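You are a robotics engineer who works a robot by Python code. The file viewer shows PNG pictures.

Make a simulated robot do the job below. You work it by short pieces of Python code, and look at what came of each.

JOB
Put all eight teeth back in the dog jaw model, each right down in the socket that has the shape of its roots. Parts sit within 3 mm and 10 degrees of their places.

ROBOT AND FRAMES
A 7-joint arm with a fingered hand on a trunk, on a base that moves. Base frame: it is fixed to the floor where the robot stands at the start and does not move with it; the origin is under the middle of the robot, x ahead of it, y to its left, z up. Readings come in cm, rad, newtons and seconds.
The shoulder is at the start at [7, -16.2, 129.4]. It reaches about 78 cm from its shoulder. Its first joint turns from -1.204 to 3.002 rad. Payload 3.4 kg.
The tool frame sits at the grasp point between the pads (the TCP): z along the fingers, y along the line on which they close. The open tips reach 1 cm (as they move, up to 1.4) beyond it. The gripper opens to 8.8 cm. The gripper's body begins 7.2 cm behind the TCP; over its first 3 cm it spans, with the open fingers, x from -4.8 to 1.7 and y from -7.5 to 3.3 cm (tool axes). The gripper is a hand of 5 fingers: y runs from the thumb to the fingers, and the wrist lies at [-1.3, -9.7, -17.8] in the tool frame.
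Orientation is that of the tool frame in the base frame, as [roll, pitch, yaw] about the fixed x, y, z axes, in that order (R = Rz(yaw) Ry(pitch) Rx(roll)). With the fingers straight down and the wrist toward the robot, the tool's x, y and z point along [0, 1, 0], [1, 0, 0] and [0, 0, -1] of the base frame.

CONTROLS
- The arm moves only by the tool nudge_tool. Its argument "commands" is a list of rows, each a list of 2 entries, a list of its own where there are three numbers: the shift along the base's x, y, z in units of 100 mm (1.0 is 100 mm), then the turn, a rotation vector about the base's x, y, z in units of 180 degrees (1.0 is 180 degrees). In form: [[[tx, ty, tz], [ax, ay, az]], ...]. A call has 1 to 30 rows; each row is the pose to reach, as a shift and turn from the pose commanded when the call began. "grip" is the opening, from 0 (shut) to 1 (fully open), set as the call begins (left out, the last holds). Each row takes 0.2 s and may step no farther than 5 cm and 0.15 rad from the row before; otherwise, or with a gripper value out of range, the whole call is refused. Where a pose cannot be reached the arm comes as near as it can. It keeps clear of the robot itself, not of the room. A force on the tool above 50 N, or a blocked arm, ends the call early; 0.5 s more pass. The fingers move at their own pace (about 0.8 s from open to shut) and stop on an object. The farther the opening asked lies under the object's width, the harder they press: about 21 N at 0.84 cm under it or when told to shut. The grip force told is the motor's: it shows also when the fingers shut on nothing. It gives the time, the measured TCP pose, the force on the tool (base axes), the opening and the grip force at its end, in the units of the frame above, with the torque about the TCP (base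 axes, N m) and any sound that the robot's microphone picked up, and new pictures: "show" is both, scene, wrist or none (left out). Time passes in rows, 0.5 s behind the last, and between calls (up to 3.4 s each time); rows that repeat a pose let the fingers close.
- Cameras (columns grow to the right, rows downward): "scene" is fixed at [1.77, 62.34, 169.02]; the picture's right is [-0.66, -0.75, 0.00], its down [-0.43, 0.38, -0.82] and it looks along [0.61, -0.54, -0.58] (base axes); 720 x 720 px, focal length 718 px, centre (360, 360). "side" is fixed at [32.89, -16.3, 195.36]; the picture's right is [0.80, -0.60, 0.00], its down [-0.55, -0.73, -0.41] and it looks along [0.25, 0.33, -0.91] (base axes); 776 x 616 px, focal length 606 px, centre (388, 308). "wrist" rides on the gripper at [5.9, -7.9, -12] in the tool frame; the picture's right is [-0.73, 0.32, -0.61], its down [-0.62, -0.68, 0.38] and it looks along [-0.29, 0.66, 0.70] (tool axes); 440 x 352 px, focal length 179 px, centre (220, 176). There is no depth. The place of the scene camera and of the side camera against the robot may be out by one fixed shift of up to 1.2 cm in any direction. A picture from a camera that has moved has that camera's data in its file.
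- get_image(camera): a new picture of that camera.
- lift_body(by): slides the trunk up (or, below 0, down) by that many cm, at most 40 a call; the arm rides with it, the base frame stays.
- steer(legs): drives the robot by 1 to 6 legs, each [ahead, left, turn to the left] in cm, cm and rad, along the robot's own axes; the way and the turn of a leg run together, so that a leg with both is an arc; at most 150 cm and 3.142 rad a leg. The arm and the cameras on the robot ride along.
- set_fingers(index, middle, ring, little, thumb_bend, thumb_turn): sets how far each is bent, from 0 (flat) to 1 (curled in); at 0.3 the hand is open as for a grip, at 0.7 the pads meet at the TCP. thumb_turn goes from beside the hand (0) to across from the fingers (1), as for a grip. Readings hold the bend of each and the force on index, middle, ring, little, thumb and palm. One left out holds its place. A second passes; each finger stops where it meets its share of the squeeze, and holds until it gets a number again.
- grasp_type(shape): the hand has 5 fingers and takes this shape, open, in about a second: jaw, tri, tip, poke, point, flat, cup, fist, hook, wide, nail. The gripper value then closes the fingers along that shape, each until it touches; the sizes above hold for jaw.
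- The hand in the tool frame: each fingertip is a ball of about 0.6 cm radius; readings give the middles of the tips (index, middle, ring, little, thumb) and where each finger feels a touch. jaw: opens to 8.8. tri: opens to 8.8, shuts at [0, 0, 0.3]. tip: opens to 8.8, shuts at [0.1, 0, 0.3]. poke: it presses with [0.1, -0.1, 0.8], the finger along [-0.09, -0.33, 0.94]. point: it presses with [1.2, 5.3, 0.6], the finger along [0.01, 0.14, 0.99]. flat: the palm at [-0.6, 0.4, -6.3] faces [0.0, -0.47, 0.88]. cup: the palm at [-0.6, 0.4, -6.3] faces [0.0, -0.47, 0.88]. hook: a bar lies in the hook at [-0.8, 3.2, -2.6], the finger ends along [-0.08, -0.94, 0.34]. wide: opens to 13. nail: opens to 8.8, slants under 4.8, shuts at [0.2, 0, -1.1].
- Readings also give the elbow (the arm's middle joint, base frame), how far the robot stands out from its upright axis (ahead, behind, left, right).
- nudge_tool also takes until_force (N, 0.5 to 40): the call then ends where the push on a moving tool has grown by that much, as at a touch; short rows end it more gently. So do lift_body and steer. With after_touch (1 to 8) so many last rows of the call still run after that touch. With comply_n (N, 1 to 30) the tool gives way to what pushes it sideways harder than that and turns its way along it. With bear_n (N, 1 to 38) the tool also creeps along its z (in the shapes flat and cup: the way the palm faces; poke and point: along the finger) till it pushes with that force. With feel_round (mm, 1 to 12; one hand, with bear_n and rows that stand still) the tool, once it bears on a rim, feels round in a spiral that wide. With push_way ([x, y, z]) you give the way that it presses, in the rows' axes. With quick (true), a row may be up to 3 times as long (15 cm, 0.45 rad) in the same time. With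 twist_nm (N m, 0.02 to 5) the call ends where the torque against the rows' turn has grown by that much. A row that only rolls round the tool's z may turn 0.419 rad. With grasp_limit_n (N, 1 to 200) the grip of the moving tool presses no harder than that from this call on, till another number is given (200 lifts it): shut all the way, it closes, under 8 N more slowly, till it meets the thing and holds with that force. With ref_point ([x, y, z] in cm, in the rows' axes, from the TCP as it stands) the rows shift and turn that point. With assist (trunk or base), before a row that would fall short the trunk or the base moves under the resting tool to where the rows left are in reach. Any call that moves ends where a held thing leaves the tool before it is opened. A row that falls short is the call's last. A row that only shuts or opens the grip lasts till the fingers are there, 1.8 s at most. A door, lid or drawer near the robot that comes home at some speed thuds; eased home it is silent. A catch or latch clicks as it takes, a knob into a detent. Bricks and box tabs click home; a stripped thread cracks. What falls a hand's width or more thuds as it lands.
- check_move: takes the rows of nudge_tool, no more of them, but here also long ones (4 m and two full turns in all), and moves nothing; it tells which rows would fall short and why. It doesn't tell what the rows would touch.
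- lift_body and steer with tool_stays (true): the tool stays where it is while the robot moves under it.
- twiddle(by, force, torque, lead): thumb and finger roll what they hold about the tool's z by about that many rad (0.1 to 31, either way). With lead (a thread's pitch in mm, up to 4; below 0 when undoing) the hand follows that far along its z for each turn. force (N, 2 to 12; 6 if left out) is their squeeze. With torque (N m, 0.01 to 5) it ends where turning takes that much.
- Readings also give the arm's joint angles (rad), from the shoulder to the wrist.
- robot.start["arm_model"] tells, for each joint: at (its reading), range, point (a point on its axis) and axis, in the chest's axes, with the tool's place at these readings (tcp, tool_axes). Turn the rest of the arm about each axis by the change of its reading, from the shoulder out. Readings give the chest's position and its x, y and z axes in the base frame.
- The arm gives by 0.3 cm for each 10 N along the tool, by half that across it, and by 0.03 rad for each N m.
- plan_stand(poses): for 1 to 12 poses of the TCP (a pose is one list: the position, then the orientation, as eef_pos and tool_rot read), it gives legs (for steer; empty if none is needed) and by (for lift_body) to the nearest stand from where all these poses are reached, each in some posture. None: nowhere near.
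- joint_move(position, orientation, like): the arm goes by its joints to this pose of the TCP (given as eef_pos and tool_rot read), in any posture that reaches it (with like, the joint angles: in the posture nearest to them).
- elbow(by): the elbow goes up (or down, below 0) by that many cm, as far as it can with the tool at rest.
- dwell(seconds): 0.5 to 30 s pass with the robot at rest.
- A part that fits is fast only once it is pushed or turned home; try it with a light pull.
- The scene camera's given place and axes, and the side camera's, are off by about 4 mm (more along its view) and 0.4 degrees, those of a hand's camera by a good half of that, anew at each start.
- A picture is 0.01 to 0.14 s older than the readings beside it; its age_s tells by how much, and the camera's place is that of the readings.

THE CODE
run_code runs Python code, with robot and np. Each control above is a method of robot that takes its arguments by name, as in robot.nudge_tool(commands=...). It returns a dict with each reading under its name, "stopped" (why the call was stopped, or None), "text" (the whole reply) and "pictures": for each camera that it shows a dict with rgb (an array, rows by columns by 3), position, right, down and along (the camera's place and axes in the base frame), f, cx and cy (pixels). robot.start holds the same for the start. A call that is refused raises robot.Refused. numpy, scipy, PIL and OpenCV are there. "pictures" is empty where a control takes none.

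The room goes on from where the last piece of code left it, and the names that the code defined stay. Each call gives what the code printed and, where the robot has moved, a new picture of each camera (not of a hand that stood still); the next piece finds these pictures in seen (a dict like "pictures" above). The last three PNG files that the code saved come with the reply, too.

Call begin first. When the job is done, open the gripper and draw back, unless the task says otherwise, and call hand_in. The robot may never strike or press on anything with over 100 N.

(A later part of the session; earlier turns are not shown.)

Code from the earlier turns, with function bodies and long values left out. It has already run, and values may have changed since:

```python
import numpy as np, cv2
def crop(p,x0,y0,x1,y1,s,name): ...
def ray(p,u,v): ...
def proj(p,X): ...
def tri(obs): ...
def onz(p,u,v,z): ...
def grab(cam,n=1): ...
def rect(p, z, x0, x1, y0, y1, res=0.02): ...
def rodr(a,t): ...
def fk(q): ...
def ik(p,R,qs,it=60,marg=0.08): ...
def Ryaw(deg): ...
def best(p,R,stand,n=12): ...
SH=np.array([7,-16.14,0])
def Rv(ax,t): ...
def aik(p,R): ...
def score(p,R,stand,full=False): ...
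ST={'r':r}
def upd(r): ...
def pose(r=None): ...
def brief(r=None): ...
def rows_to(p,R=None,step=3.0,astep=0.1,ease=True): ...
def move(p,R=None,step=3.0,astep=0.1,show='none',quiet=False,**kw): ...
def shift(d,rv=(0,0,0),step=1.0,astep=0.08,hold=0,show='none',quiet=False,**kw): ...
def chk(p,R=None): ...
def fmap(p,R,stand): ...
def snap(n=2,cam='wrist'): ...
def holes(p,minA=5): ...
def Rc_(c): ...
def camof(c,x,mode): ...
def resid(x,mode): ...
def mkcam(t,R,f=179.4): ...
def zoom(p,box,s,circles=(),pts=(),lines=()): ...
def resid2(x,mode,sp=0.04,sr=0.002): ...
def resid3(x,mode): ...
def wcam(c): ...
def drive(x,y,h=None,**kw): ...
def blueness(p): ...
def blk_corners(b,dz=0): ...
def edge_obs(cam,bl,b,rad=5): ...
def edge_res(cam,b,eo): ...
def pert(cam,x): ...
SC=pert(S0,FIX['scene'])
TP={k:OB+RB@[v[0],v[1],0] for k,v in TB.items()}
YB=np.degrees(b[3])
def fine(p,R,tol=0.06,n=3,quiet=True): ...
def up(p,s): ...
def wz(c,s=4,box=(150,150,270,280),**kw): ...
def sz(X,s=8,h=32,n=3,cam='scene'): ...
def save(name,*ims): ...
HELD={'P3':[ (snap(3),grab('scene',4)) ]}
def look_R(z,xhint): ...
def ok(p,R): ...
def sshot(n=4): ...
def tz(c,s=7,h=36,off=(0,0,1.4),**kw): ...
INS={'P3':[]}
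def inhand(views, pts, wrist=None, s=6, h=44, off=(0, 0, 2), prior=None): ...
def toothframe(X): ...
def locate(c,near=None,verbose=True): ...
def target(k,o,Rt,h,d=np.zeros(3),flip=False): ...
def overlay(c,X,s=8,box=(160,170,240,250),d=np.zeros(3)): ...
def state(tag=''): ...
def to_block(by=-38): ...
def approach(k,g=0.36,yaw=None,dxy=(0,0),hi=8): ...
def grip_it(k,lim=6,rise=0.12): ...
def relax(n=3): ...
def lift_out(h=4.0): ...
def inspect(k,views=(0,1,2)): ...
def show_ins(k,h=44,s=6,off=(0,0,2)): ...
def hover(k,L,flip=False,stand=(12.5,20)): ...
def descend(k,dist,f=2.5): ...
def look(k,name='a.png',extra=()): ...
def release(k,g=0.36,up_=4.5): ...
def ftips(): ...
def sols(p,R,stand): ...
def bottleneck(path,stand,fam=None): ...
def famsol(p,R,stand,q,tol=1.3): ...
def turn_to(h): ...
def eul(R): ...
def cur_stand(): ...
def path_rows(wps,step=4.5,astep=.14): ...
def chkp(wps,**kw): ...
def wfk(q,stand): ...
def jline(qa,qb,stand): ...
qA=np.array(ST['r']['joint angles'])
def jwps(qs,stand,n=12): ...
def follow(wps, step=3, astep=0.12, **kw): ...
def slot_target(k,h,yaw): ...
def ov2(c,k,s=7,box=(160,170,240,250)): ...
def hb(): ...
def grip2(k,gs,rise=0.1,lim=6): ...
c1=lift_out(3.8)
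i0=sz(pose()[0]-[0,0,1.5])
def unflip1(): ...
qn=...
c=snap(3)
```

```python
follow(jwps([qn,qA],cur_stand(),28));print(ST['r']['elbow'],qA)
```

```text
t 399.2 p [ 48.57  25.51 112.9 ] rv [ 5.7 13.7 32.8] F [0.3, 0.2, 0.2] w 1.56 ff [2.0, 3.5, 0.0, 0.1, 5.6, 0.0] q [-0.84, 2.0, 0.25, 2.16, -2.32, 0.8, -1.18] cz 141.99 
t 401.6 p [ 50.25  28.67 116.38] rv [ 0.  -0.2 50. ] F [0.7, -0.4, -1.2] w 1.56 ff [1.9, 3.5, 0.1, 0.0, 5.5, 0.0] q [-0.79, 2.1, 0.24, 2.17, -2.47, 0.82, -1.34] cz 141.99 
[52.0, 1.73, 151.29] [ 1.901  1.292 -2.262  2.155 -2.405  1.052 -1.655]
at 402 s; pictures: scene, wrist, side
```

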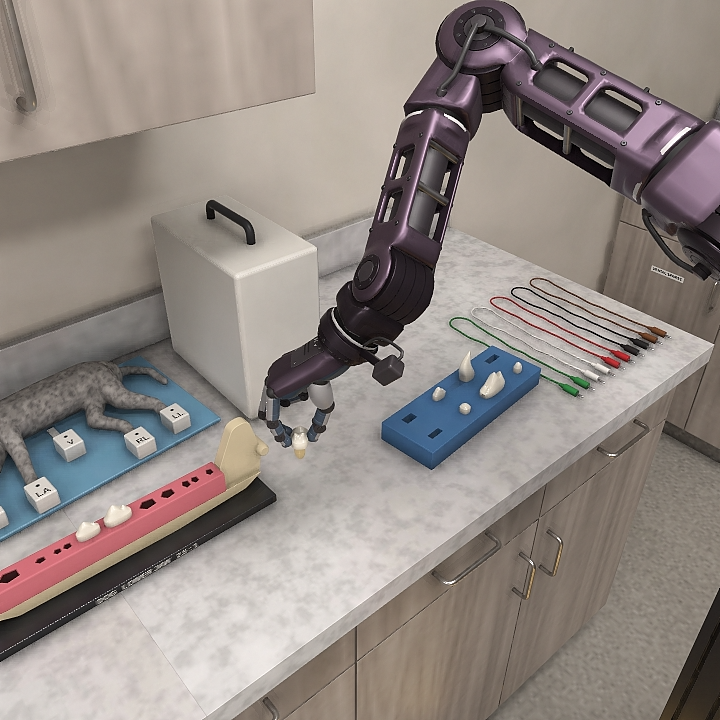

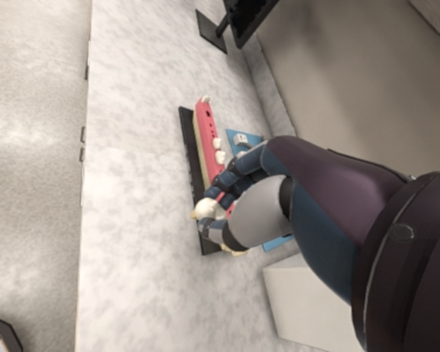

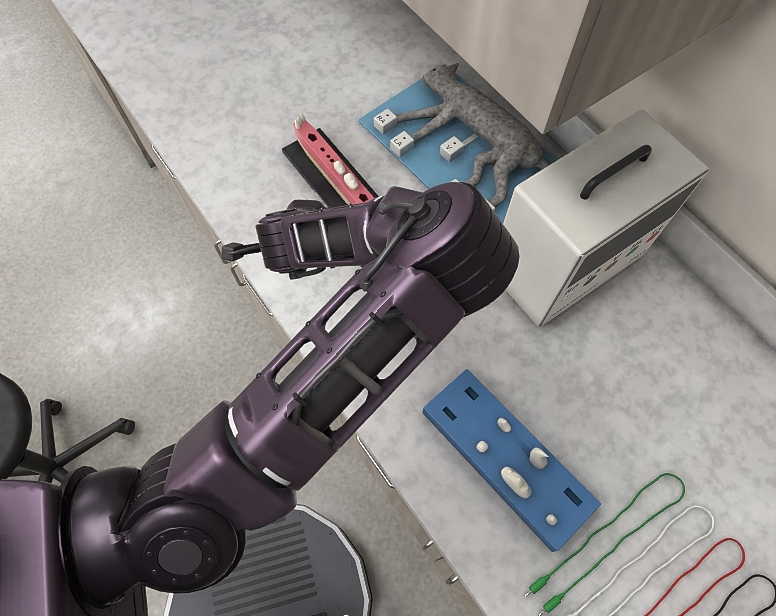

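```python
st=cur_stand();Rc=rodr([0,0,1],st[2]);shw=Rc@SH+[st[0],st[1],st[3]];print(shw,jline(np.array(ST['r']['joint angles']),qA,st))
p0,R0=pose()
for a in (0,10,14,18,22,26):
    Ra=rodr([0,0,1],-np.radians(a));p=shw+Ra@(p0-shw);R=Ra@R0
    Q,E=aik(Rc.T@(p-[st[0],st[1],st[3]]),Rc.T@R)
    k=(Q[:,1]>0)&(Q[:,1]<np.pi/2)&(Q[:,5]>0)&(E[:,1]<-40)
    print(a,p.round(1))
    idx=np.where(k)[0];idx=idx[np.argsort(-E[idx,2])]
    for i in idx[::2]:
        if -9<E[i,2]<12:print('    ',(E[i]-SH).round(1),Q[i].round(2))
```

```text
[ 22.63308463  -1.20143734 141.99      ] (np.float64(13.3), np.float64(3.3), np.float64(49.8), np.float64(59.3), np.float64(-0.98))
0 [ 50.2  28.7 116.4]
     [ 14.9 -24.8  11.3] [ 2.37  0.94 -2.99  2.17 -2.53  0.75 -1.19]
     [ 13.1 -26.9   8.3] [ 2.31  1.08 -2.84  2.17 -2.46  0.85 -1.38]
     [ 11.5 -28.4   4.8] [ 2.17  1.21 -2.61  2.17 -2.42  0.96 -1.53]
     [ 10.  -29.4   1.1] [ 1.85  1.32 -2.2   2.17 -2.41  1.07 -1.68]
     [  8.8 -29.6  -2.8] [ 1.25  1.36 -1.51  2.17 -2.41  1.18 -1.81]
     [  7.9 -29.2  -6.7] [ 0.68  1.31 -0.86  2.17 -2.43  1.28 -1.94]
10 [ 55.   23.4 116.4]
     [ 10.3 -27.1  11.1] [ 2.59  1.06  3.04  2.17 -2.52  0.76 -1.2 ]
     [  8.1 -28.8   8.1] [ 2.61  1.2   3.13  2.17 -2.46  0.86 -1.38]
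     [  6.3 -30.    4.7] [ 2.58  1.34 -3.03  2.17 -2.42  0.96 -1.54]
     [  4.7 -30.7   0.9] [ 2.33  1.48 -2.69  2.17 -2.41  1.07 -1.69]
     [  3.5 -30.7  -3. ] [ 0.31  1.49 -0.56  2.17 -2.41  1.18 -1.82]
     [  2.6 -30.1  -6.9] [-0.03  1.36 -0.13  2.17 -2.43  1.29 -1.95]
14 [ 56.7  21.1 116.4]
     [  7.6 -28.3  10.2] [ 2.72  1.14  2.92  2.17 -2.5   0.79 -1.26]
     [  5.5 -29.7   7.1] [ 2.8   1.28  2.95  2.17 -2.44  0.89 -1.43]
     [  3.6 -30.6   3.5] [ 2.93  1.41  2.93  2.17 -2.42  1.   -1.59]
     [  2.1 -31.   -0.3] [-2.39  1.54  2.06  2.17 -2.41  1.11 -1.73]
     [  1.  -30.7  -4.2] [-0.45  1.44  0.24  2.17 -2.41  1.22 -1.86]
     [  0.4 -29.9  -8.2] [-0.3   1.3   0.19  2.17 -2.44  1.32 -1.99]
18 [ 58.1  18.7 116.4]
     [  6.1 -28.5  10.8] [ 2.84  1.14  2.77  2.17 -2.51  0.77 -1.23]
     [  3.8 -29.8   7.7] [ 3.    1.27  2.73  2.17 -2.45  0.87 -1.4 ]
     [  1.8 -30.7   4.2] [-3.    1.39  2.55  2.17 -2.42  0.98 -1.56]
     [  0.2 -31.    0.5] [-2.09  1.48  1.75  2.17 -2.41  1.09 -1.7 ]
     [ -1.  -30.8  -3.5] [-0.93  1.42  0.69  2.17 -2.41  1.2  -1.84]
     [ -1.6 -30.1  -7.4] [-0.56  1.3   0.44  2.17 -2.43  1.3  -1.97]
22 [ 59.4  16.1 116.4]
     [  4.6 -28.5  11.3] [ 2.96  1.13  2.61  2.17 -2.53  0.75 -1.19]
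     [  2.1 -29.8   8.3] [-3.12  1.25  2.52  2.17 -2.46  0.85 -1.37]
     [  0.  -30.6   4.9] [-2.76  1.35  2.28  2.17 -2.42  0.96 -1.53]
     [ -1.7 -31.    1.2] [-2.04  1.41  1.68  2.17 -2.41  1.06 -1.68]
     [ -2.9 -30.8  -2.7] [-1.24  1.38  0.98  2.17 -2.41  1.17 -1.81]
     [ -3.7 -30.1  -6.7] [-0.8   1.28  0.66  2.17 -2.43  1.28 -1.94]
26 [ 60.5  13.5 116.4]
     [  3.1 -28.5  11.9] [ 3.07  1.11  2.47  2.17 -2.55  0.73 -1.15]
     [  0.5 -29.7   9. ] [-2.97  1.22  2.35  2.17 -2.47  0.83 -1.34]
     [ -1.7 -30.5   5.6] [-2.6   1.31  2.09  2.17 -2.43  0.93 -1.5 ]
     [ -3.5 -30.8   2. ] [-2.03  1.35  1.64  2.17 -2.41  1.04 -1.65]
     [ -4.9 -30.6  -1.9] [-1.42  1.32  1.15  2.17 -2.41  1.15 -1.78]
     [ -5.7 -29.9  -5.9] [-1.    1.24  0.84  2.17 -2.42  1.26 -1.92]
at 402 s; pictures: none, as the robot has not moved
```

```python
try:
    r=upd(robot.joint_move(position=p0.tolist(),orientation=eul(R0),like=qA.tolist()));brief()
except robot.Refused as e:
    print('refused',e)
    Ra=rodr([0,0,1],-np.radians(13));move(shw+Ra@(p0-shw),Ra@R0,step=2)
    for by in(-8,-6,-4):
        r=upd(robot.elbow(by=by));brief();print(r['elbow'])
```

```text
t 406.1 p [ 50.3   28.66 116.34] rv [ 0.1 -0.1 50. ] F [0.8, 0.1, 0.3] w 1.56 ff [2.1, 3.3, 0.0, 0.0, 5.4, 0.1] q [1.48, 1.34, -1.85, 2.14, -2.46, 1.09, -1.72] cz 144.03
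at 406 s; pictures: scene, wrist, side
```

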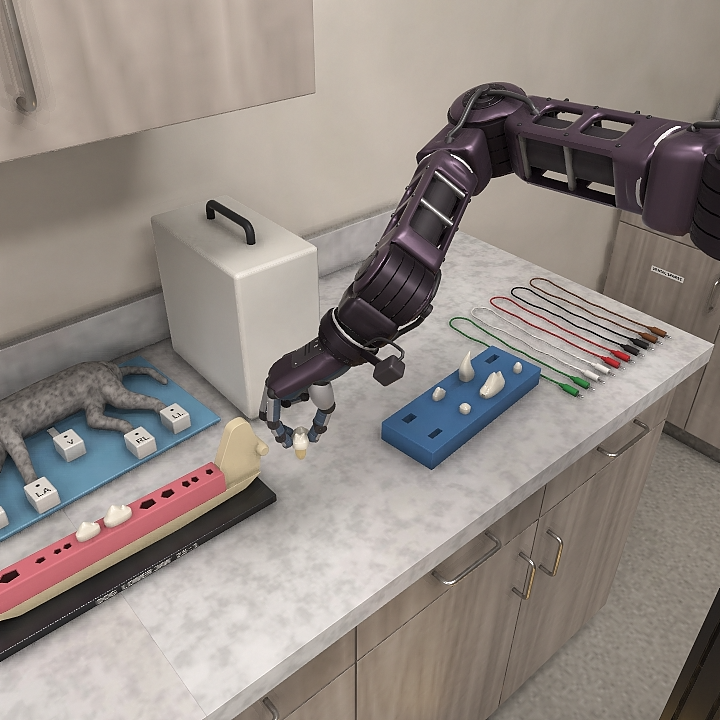

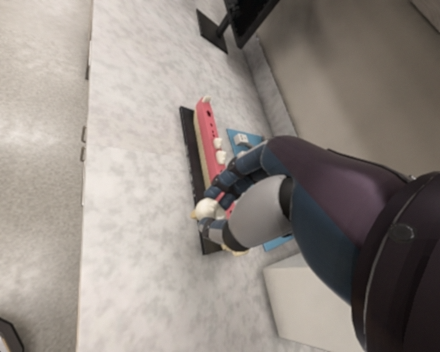

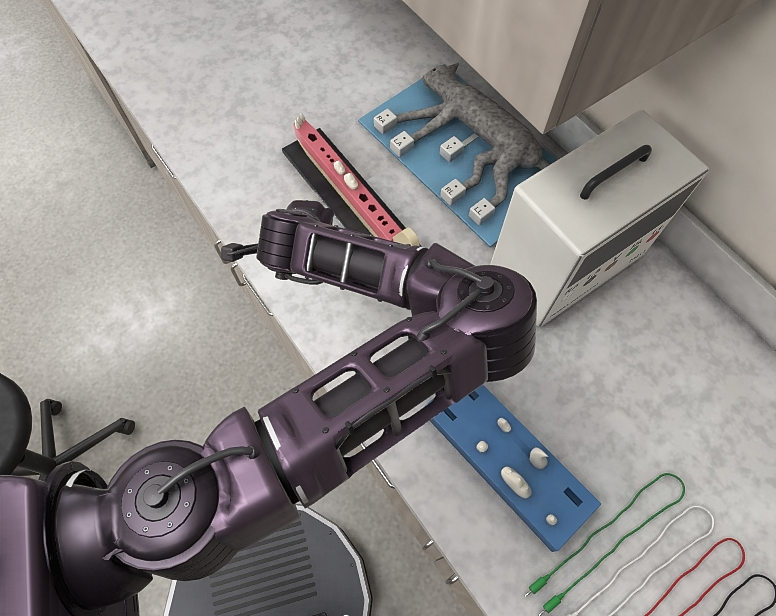

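```python
def restand():
    follow([([48,42,123],Ryaw(20))],step=2.5,astep=.1)
    upd(robot.lift_body(by=133-ST['r']['chest position'][2]));turn_to(0.845)
restand()
w0=inspect('M2');show_ins('M2')
save('a.png',*[wz(c,7,(170,180,240,250)) for c in (c1,w0,HELD['M2'])])
```

```text
t 408.5 p [ 47.89  42.15 123.11] rv [-0.   0.1 20. ] F [-0.3, 0.0, 0.1] w 1.54 ff [1.9, 3.1, 0.0, 0.0, 4.9, 0.0] q [1.81, 0.74, -2.04, 1.69, -2.06, 1.41, -1.25] cz 144.1 
t 412.1 p [ 60.39  24.59 111.95] rv [ 0.1  0.1 -0.2] F [0.5, 0.4, -0.6] w 1.56 ff [2.0, 2.9, 0.0, 0.1, 4.8, 0.0] q [1.82, 0.73, -2.04, 1.69, -2.06, 1.41, -1.25] cz 132.88 
t 415.8 p [ 57.43  17.48 112.09] rv [ 0.1  0.1 -0.3] F [-0.4, 0.5, 0.1] w 1.68 ff [1.7, 3.2, 0.0, 0.0, 4.9, 0.0] q [1.94, 0.55, -2.24, 1.63, -1.91, 1.3, -1.14] cz 132.86 
   base [4.47, -12.19, 132.86] [4.01, -12.21, 0.838]
t 435.4 p [ 57.81  17.54 111.89] rv [-0.   0.1  0.2] F [-0.2, -0.2, -0.6] w 1.61 ff [1.8, 2.7, 0.0, 0.1, 4.2, 0.1] q [2.01, 0.49, -2.39, 1.63, -1.85, 1.19, -1.12] cz 132.77 
[[0.74, 1.44, 0.42], [-0.64, 1.26, 0.24], [0.03, -1.23, 0.14]]
at 435 s; pictures: scene, wrist, side, b.png, a.png
```

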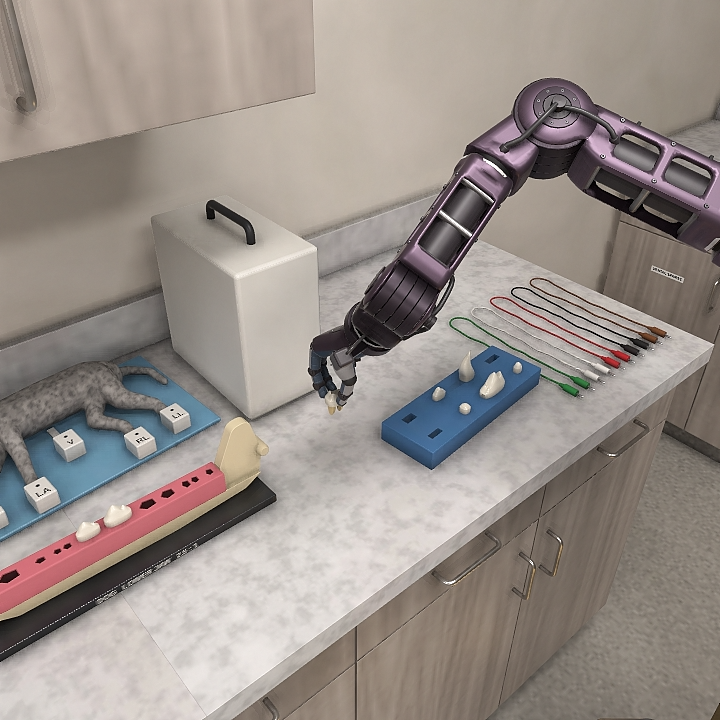

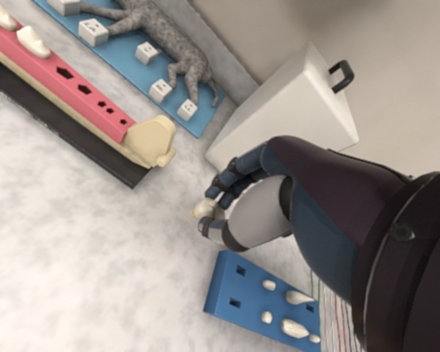

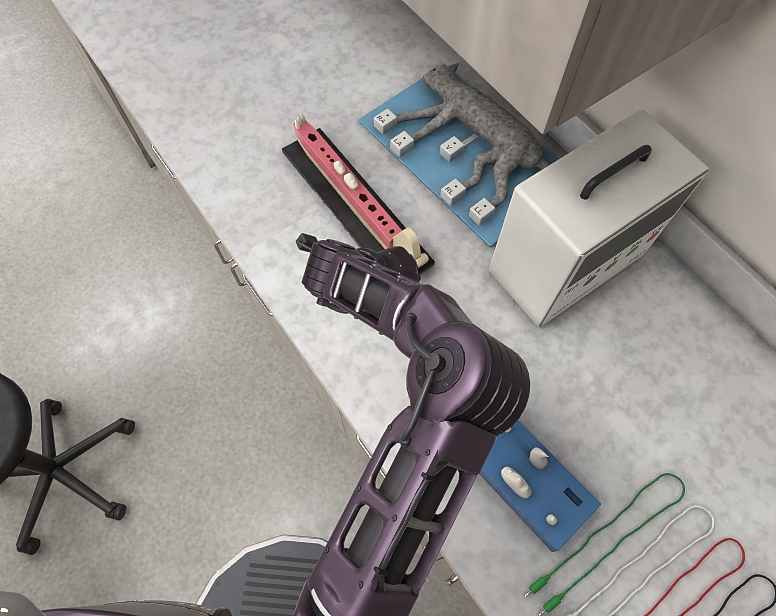

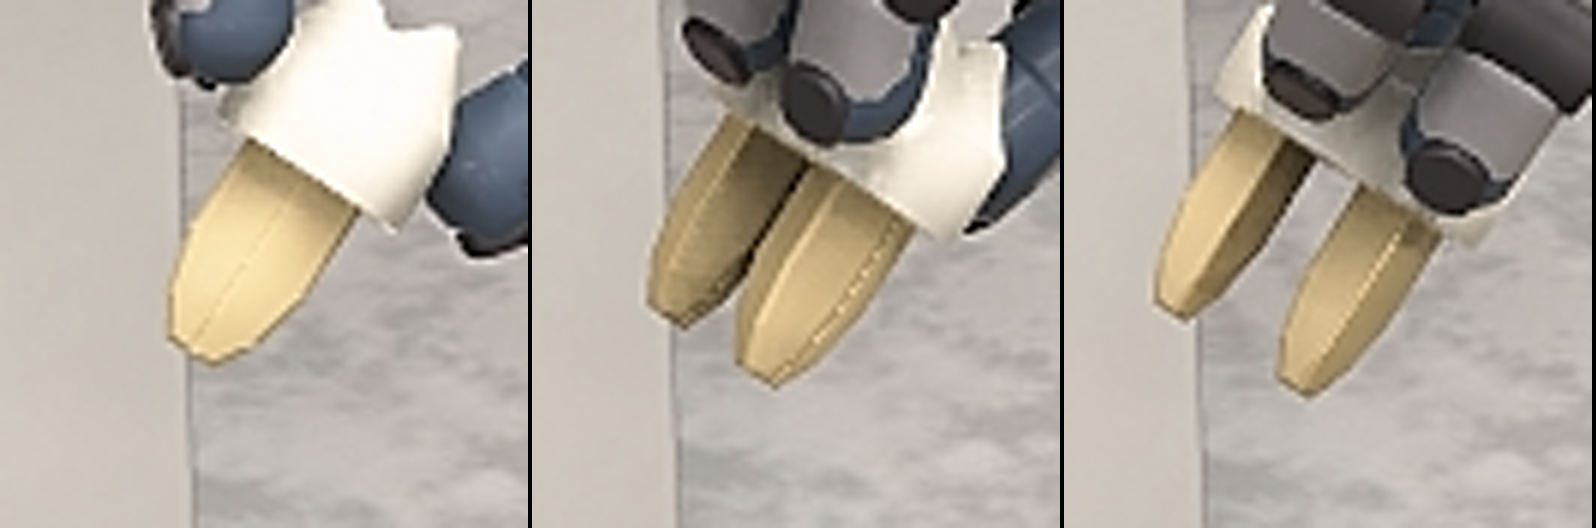

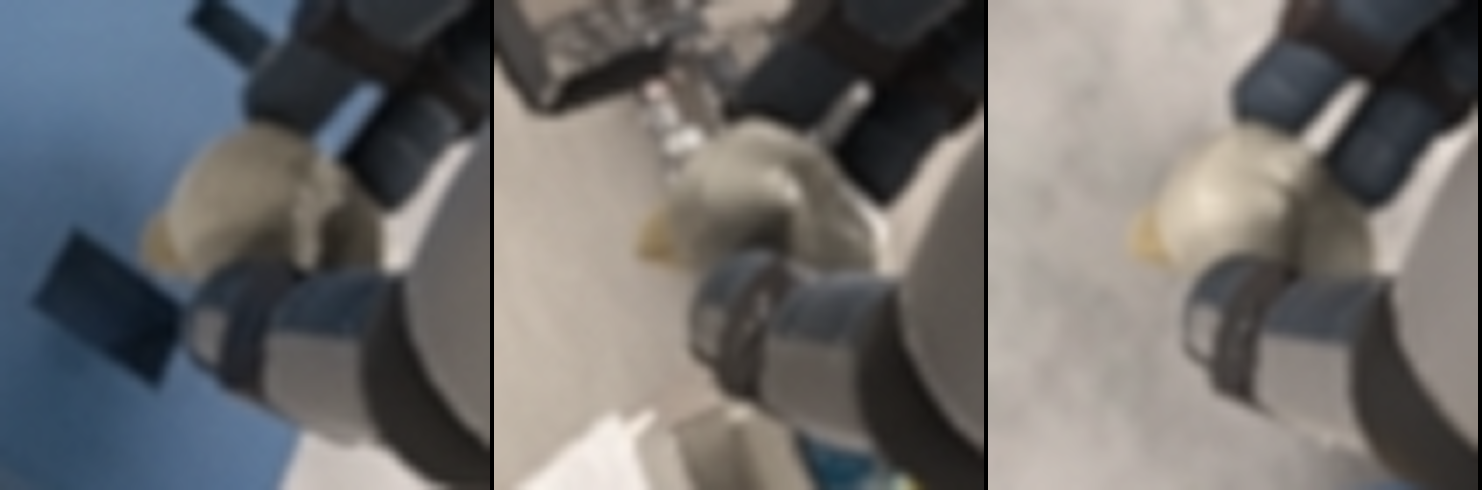

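```python
pts={'ft':{0:(193,352),1:(226,373),2:(232,386)},'rt':{1:(134,314),2:(107,310)},
     'fb':{0:(304,171),1:(329,198),2:(337,207)},'rb':{1:(240,141),2:(216,131)}}
X=inhand(INS['M2'],pts,prior=(np.array([-3.3,-1.5]),2.5))
o,Rt=toothframe(X)
def onx(p,u,v,x):
    o_,d=ray(p,u,v);return o_+d*(x-o_[0])/d[0]
for a in [(880,270),(900,190),(915,130),(940,100),(990,88),(1035,170)]:
    print(onx(SC,a[0]/4,400+a[1]/4,67.75).round(1))
c=INS['M2'][2]
# side view of the hand with a tool-frame grid
lines=[]
for x in range(-6,3):lines.append(([proj(SC,c['tp']+c['tR']@[x,1,z])+[-3,-1.5] for z in(-9,2)],(0,255,0)))
for z in range(-9,3):lines.append(([proj(SC,c['tp']+c['tR']@[x,1,z])+[-3,-1.5] for x in(-6,2)],(0,255,0) if z else (255,0,0)))
u,v=proj(SC,c['tp']+c['tR']@[-2,1,-3]).astype(int)
save('a.png',zoom(c,(u-150,v-150,u+150,v+150),3,lines=lines))
```

```text
cost 2.65 g [-3.4 -1.6] dv [ 0.5 -0.8  0.  -0.  -0.5  0.8]
   ft [ 0.5  -0.02  2.98] wrist px [190.4 216.1]
   rt [-0.82 -0.06  3.  ] wrist px [200.8 224.2]
   fb [0.45 0.   1.14] wrist px [201.4 211.4]
   rb [-0.84 -0.06  1.13] wrist px [212.3 220.2]
root length 1.85 spacing 1.31
origin [-0.19 -0.03  1.14] rotvec deg (tool) [0.4 1.1 2.3]
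[67.8 29.8 99.9]
[ 67.8  28.6 102.8]
[ 67.8  27.8 105. ]
[ 67.8  26.7 105.7]
[ 67.8  24.8 105.1]
[ 67.8  23.3 100.6]
at 435 s; pictures: a.png
```

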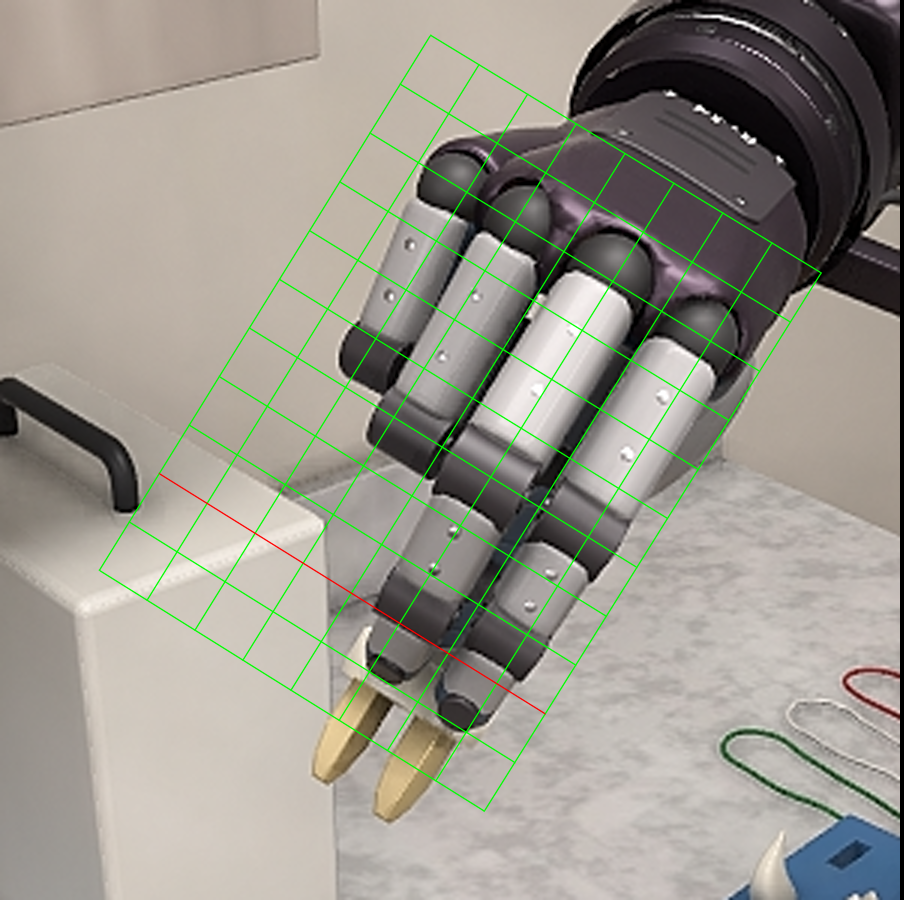

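```python
hover('M2',1.9,stand=(12.5,9))
```

```text
t 437.6 p [ 65.87  38.55 111.76] rv [-0.   0.1  0.2] F [-0.1, 0.7, 0.0] w 1.61 ff [1.9, 2.9, 0.1, 0.0, 4.1, 0.1] q [2.02, 0.49, -2.39, 1.63, -1.85, 1.19, -1.12] cz 132.78 
   base [12.71, 8.99, 132.78] [12.35, 8.67, 0.841]
t 438.9 p [ 68.74  34.05 105.69] rv [-0.6 -0.6  1.2] F [-0.4, -0.1, 0.1] w 1.61 ff [1.8, 2.6, 0.1, 0.0, 4.2, 0.1] q [1.85, 0.65, -2.35, 1.66, -2.08, 1.16, -1.1] cz 132.92 
holes [(3, 0.02, -0.06), (8, 0.01, -0.03), (9, 0.01, -0.02), (10, 0.01, -0.02), (11, 0.03, -0.06), (12, 0.01, -0.03)]
t 443.1 p [ 68.76  34.17 102.91] rv [-1.3 -0.3  1.2] F [-0.7, -0.4, -0.2] w 1.61 ff [1.8, 2.7, 0.1, 0.0, 4.2, 0.1] q [1.74, 0.64, -2.3, 1.61, -2.14, 1.17, -1.1] cz 133.03 
holes [(3, 0.06, -0.01), (8, 0.04, -0.03), (9, 0.04, -0.05)]
 base pt [ 68.74  33.95 101.78] h 2.48 meanF [-0.42, -0.18, -0.11] tips [[0.74, 1.44, 0.42], [-0.64, 1.26, 0.24], [0.03, -1.23, 0.14]] sound None
at 443 s; pictures: scene, wrist, side, a.png
```

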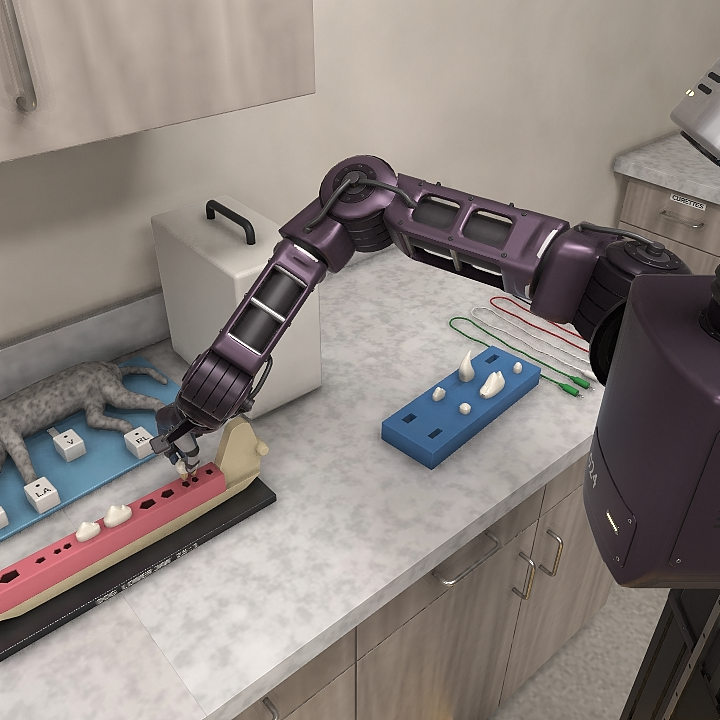

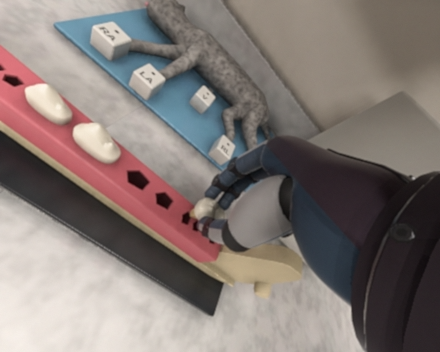

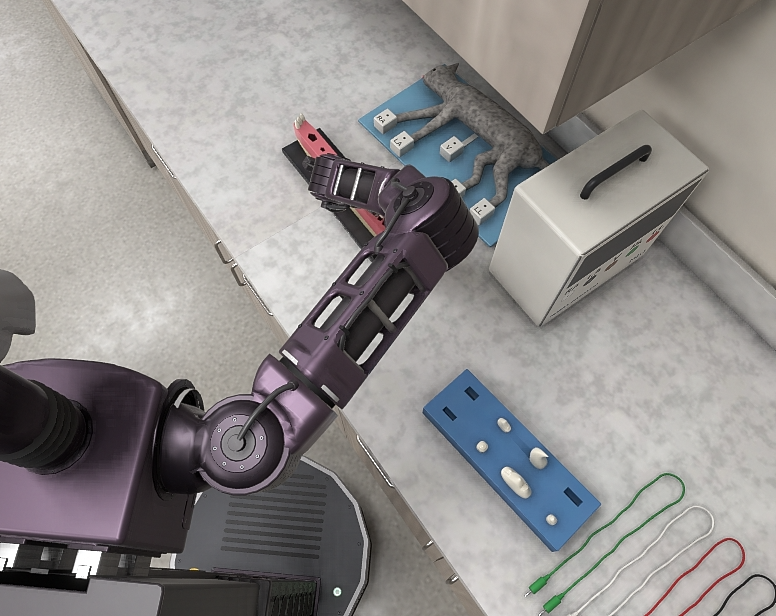

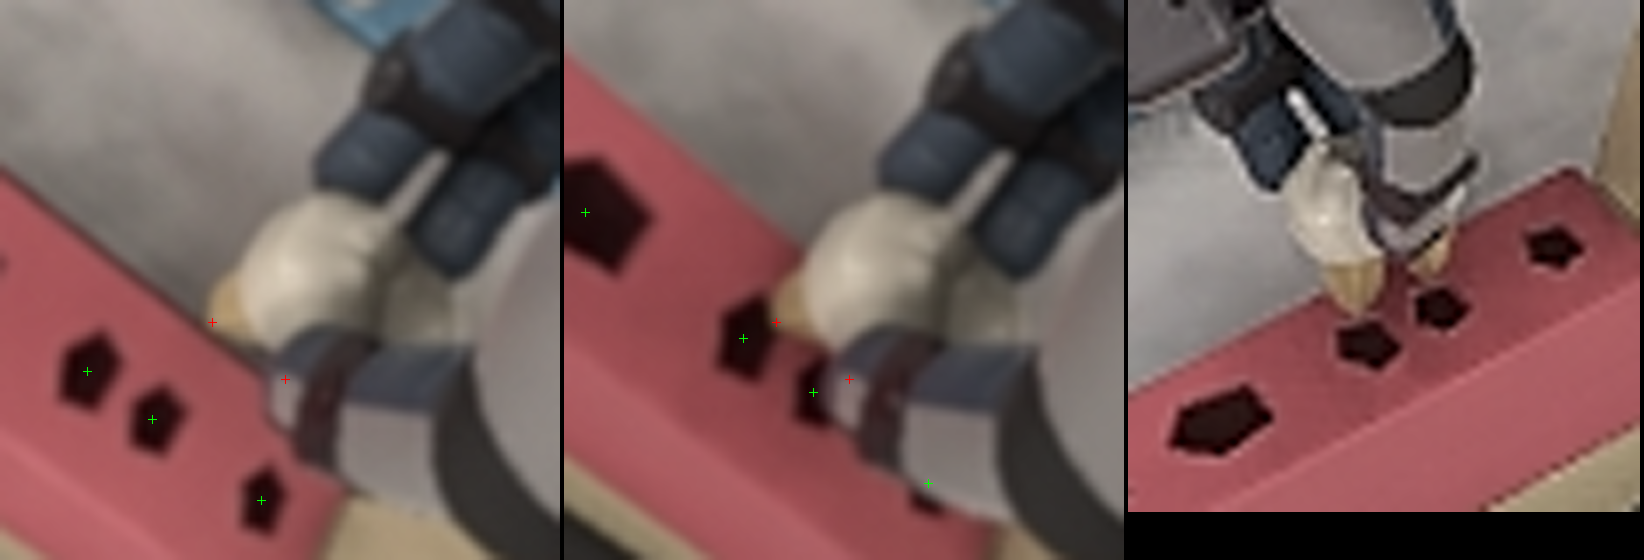

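```python
shift([-0.16,0.02,0])
r=descend('M2',1.5);look('M2','a.png')
if not r['stopped']:
    r=descend('M2',1.4,3.0);look('M2','b.png')
```

```text
t 443.6 p [ 68.61  34.1  102.92] rv [-1.3 -0.3  1.2] F [-0.3, -0.3, -0.2] w 1.61 ff [1.8, 2.7, 0.0, 0.0, 4.2, 0.0] q [1.74, 0.64, -2.3, 1.61, -2.14, 1.17, -1.1] cz 133.03 
t 449.2 p [ 68.61  34.15 101.37] rv [-1.3 -0.3  1.2] F [0.9, -0.4, 0.7] w 1.61 ff [1.7, 2.4, 0.0, 0.1, 4.5, 0.1] q [1.71, 0.63, -2.3, 1.59, -2.16, 1.16, -1.08] cz 133.03 
 base pt [ 68.59  33.93 100.24] h 0.94 meanF [-0.44, 0.13, 0.41] tips [[0.74, 1.44, 0.42], [-0.64, 1.26, 0.24], [0.03, -1.23, 0.14]] sound None
t 453.7 p [ 68.53  34.16 100.31] rv [-1.3 -0.3  1.2] F [0.4, 0.6, 1.6] w 1.6 ff [2.0, 3.0, 0.0, 0.1, 4.8, 0.0] q [1.65, 0.65, -2.23, 1.57, -2.2, 1.18, -1.1] cz 132.87 STOP:stopped in row 20: the force on the tool changed by as much as was asked; the commanded pose now lies on the row's line, as far along as the tool got
 base pt [68.51 33.94 99.18] h -0.12 meanF None tips [[0.74, 1.44, 0.42], [-0.64, 1.26, 0.24], [0.03, -1.23, 0.14]] sound None
at 454 s; pictures: scene, wrist, side, a.png, b.png
```

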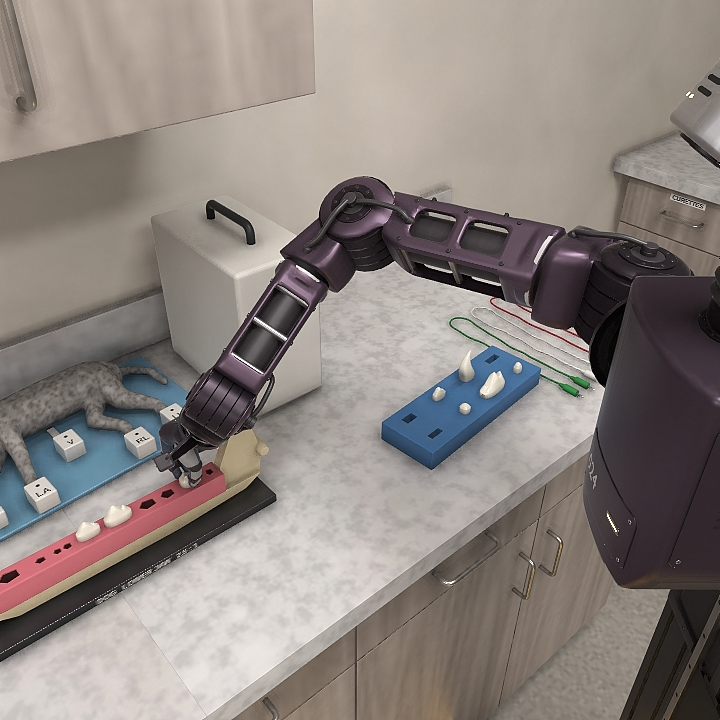

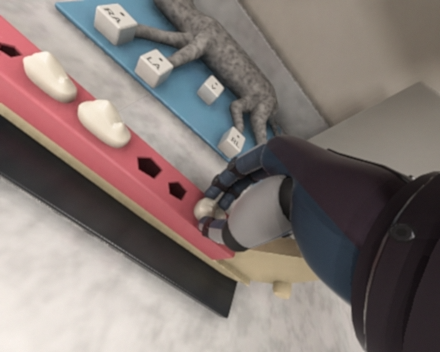

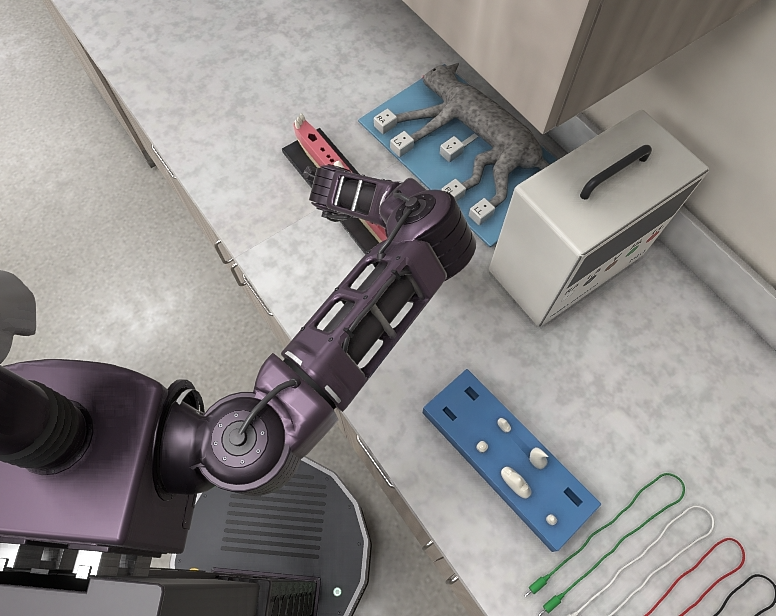

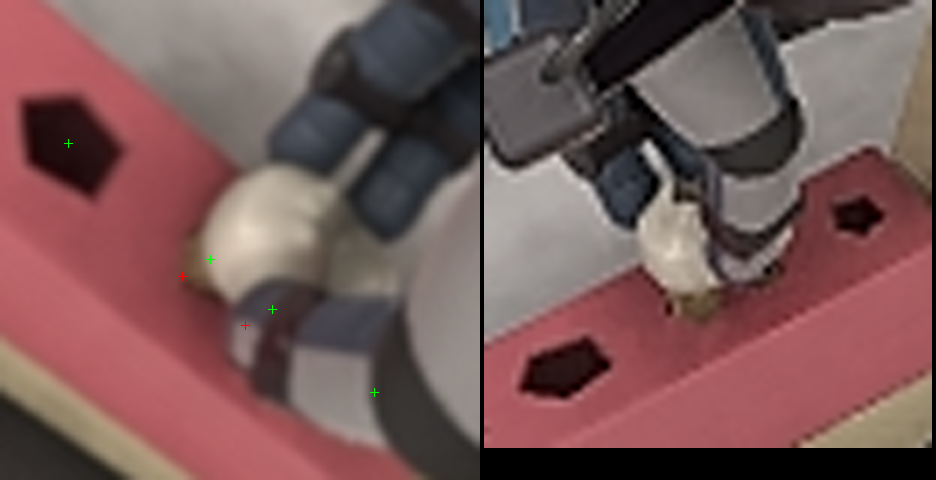

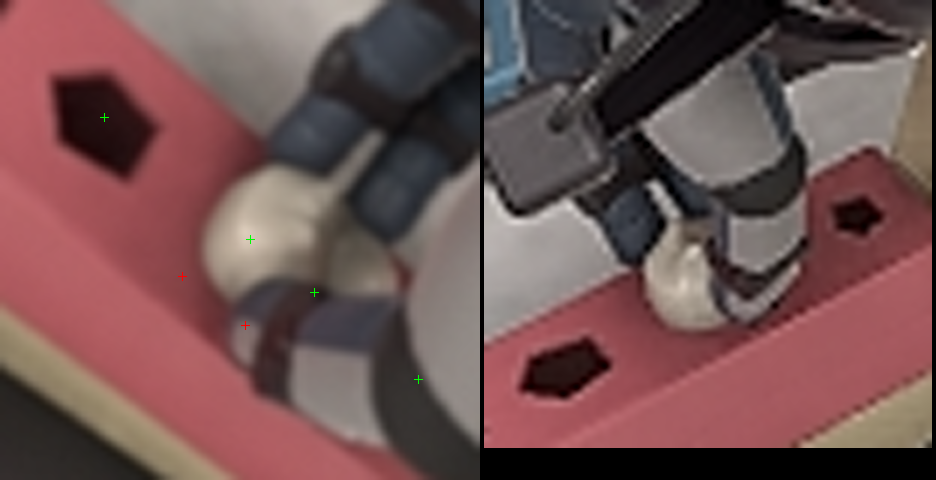

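```python
def to_block(by=-38):
    p=pose()[0];move([p[0],p[1],112],None,step=2,quiet=True)
    cp=ST['r']['chest position'];move([cp[0]+53.5,cp[1]+28,112],Ryaw(0),step=2,quiet=True)
    drive(4.4,by)
save('c.png',*release('M2',0.4))
to_block(-34)
approach('P2',0.32,dxy=(0.0,0))
save('a.png',*grip2('P2',(0.2,0.13,0.07),rise=0.08))
```

```text
t 457.7 p [ 68.65  34.14 104.88] rv [-1.3 -0.3  1.2] F [0.5, -0.2, -0.8] w 3.53 ff [0.0, 0.1, 0.1, 0.0, 0.1, 0.0] q [1.74, 0.69, -2.2, 1.64, -2.14, 1.25, -1.16] cz 132.87 
t 462.7 p [ 57.71  -5.11 111.89] rv [ 0.1  0.3 -0.2] F [-0.3, 0.1, 0.3] w 3.53 ff [0.0, 0.1, 0.1, 0.0, 0.1, 0.0] q [1.93, 0.61, -2.23, 1.69, -1.96, 1.31, -1.14] cz 132.97 
   base [4.3, -32.95, 132.97] [3.91, -33.34, 0.839]
t 468.8 p [62.14 -8.06 97.05] rv [0.3 0.3 5.2] F [0.2, 0.7, -0.1] w 2.76 ff [0.0, 0.0, 0.0, 0.1, 0.0, 0.0] q [1.5, 0.67, -2.17, 1.44, -2.31, 1.04, -1.17] cz 134.2 
t 471.8 p [62.06 -8.26 96.7 ] rv [0.3 0.3 5.2] F [-0.4, -0.2, 0.4] w 2.87 ff [0.0, 0.0, 0.1, 0.1, 0.0, 0.0] q [1.48, 0.67, -2.17, 1.43, -2.32, 1.03, -1.16] cz 134.2 STOP:stopped in row 12: the force on the tool changed by as much as was asked; the commanded pose now lies on the row's line, as far along as the tool got
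t 472.2 p [62.1  -8.16 96.63] rv [0.3 0.3 5.1] F [-0.9, -0.1, -1.1] w 2.86 ff [0.0, 0.0, 0.1, 0.1, 0.0, 0.0] q [1.48, 0.67, -2.17, 1.43, -2.32, 1.04, -1.16] cz 134.2 
t 473.8 p [62.1  -8.14 96.65] rv [0.3 0.3 5.2] F [0.7, 0.3, -0.1] w 1.66 ff [0.1, 0.2, 0.0, 0.0, 0.1, 0.0] q [1.48, 0.67, -2.17, 1.43, -2.32, 1.04, -1.16] cz 134.2 
   tips [[0.66, 1.41, 0.28], [-0.7, 1.36, 0.33], [-0.02, -1.51, 0.29]] meanF [0.04, 0.11, -0.04]
t 476.0 p [62.1  -8.15 96.65] rv [0.3 0.3 5.2] F [-0.3, 0.7, 0.0] w 1.28 ff [1.4, 1.6, 0.0, 0.0, 3.1, 0.0] q [1.48, 0.67, -2.17, 1.43, -2.32, 1.04, -1.16] cz 134.2 
   tips [[0.68, 1.23, 0.41], [-0.69, 1.09, 0.21], [-0.01, -0.89, 0.12]] meanF [-0.1, -0.21, 0.01]
t 477.1 p [62.1  -8.14 96.64] rv [0.3 0.3 5.2] F [0.2, 0.2, -0.6] w 1.27 ff [1.9, 1.6, 0.0, 0.1, 3.7, 0.0] q [1.48, 0.67, -2.17, 1.43, -2.32, 1.04, -1.16] cz 134.2 
   tips [[0.68, 1.23, 0.41], [-0.8, 1.13, 0.13], [-0.01, -0.89, 0.12]] meanF [-0.14, -0.18, 0.26]
at 477 s; pictures: scene, wrist, side, c.png, a.png
```

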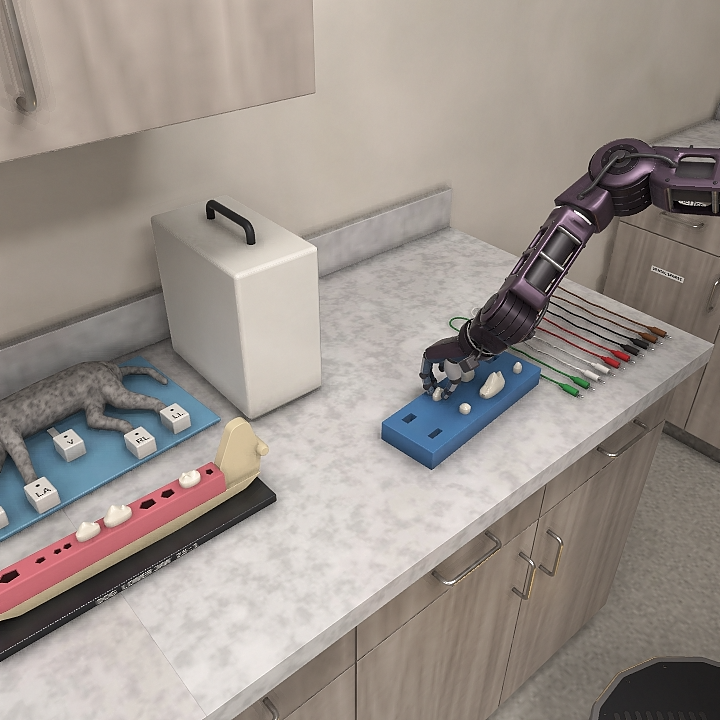

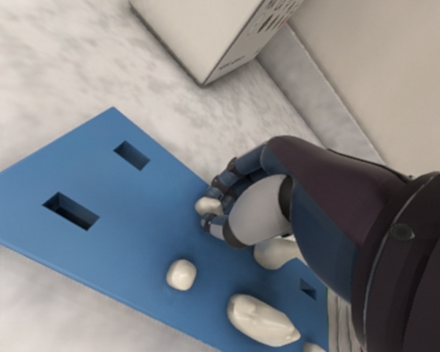

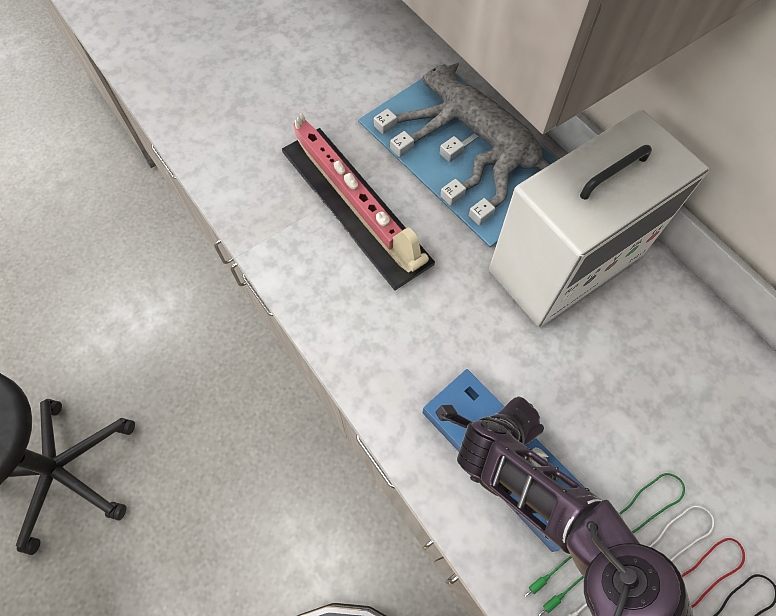

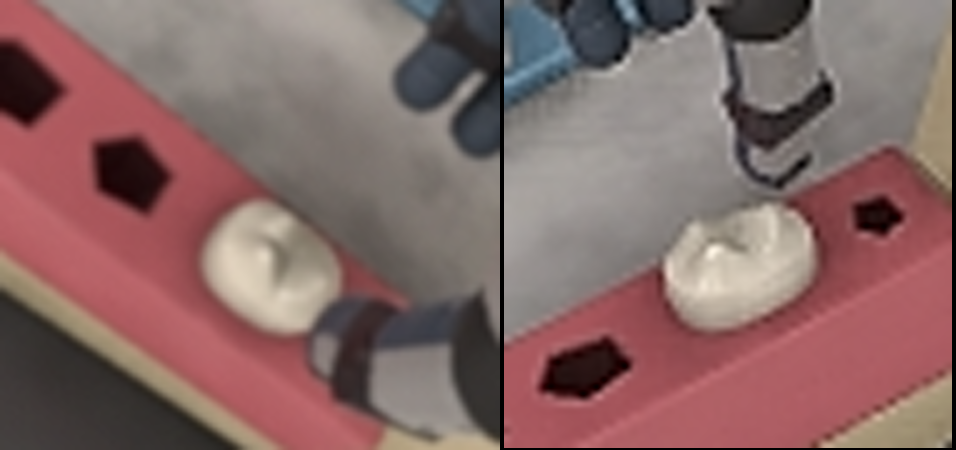

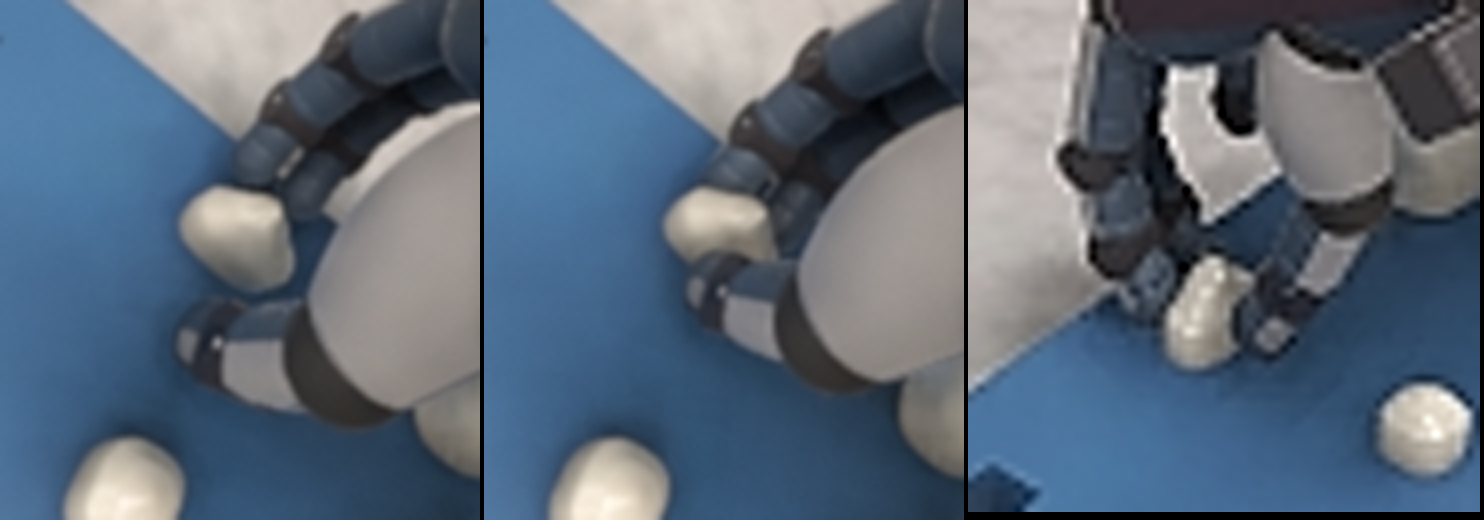

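```python
c1=lift_out(3.6)
ff=ST['r']['finger forces']
if ff[4]>2.8:
    w0=inspect('P2');show_ins('P2')
    save('a.png',*[wz(c,7,(170,180,240,250)) for c in (c1,w0,HELD['P2'])])
```

```text
t 478.6 p [62.13 -8.15 97.67] rv [0.3 0.3 5.2] F [-0.1, 0.2, -0.3] w 1.27 ff [1.7, 1.7, 0.0, 0.1, 3.8, 0.0] q [1.51, 0.68, -2.17, 1.46, -2.31, 1.05, -1.18] cz 134.2 
t 480.3 p [ 62.15  -8.07 100.25] rv [0.3 0.3 5.2] F [1.4, -0.5, 0.7] w 1.27 ff [1.9, 1.9, 0.0, 0.0, 3.7, 0.0] q [1.57, 0.71, -2.15, 1.52, -2.28, 1.09, -1.2] cz 134.2 
[[0.68, 1.23, 0.41], [-0.8, 1.13, 0.13], [-0.01, -0.89, 0.12]]
t 485.5 p [ 58.14  18.09 111.94] rv [-0.1  0.1  0. ] F [0.4, 0.5, 0.0] w 1.25 ff [2.2, 1.9, 0.0, 0.0, 4.1, 0.1] q [1.86, 0.56, -2.19, 1.59, -1.97, 1.31, -1.16] cz 134.41 
   base [4.35, -11.78, 134.41] [3.93, -11.53, 0.84]
t 503.6 p [ 58.17  17.96 112.  ] rv [-0.1 -0.  -0.2] F [0.8, -0.2, 0.3] w 1.28 ff [2.2, 1.9, 0.1, 0.0, 4.2, 0.1] q [1.96, 0.48, -2.37, 1.59, -1.88, 1.18, -1.12] cz 134.45 
[[0.72, 1.07, 0.29], [-0.8, 1.13, 0.13], [-0.01, -0.89, 0.06]]
at 504 s; pictures: scene, wrist, side, b.png, a.png
```

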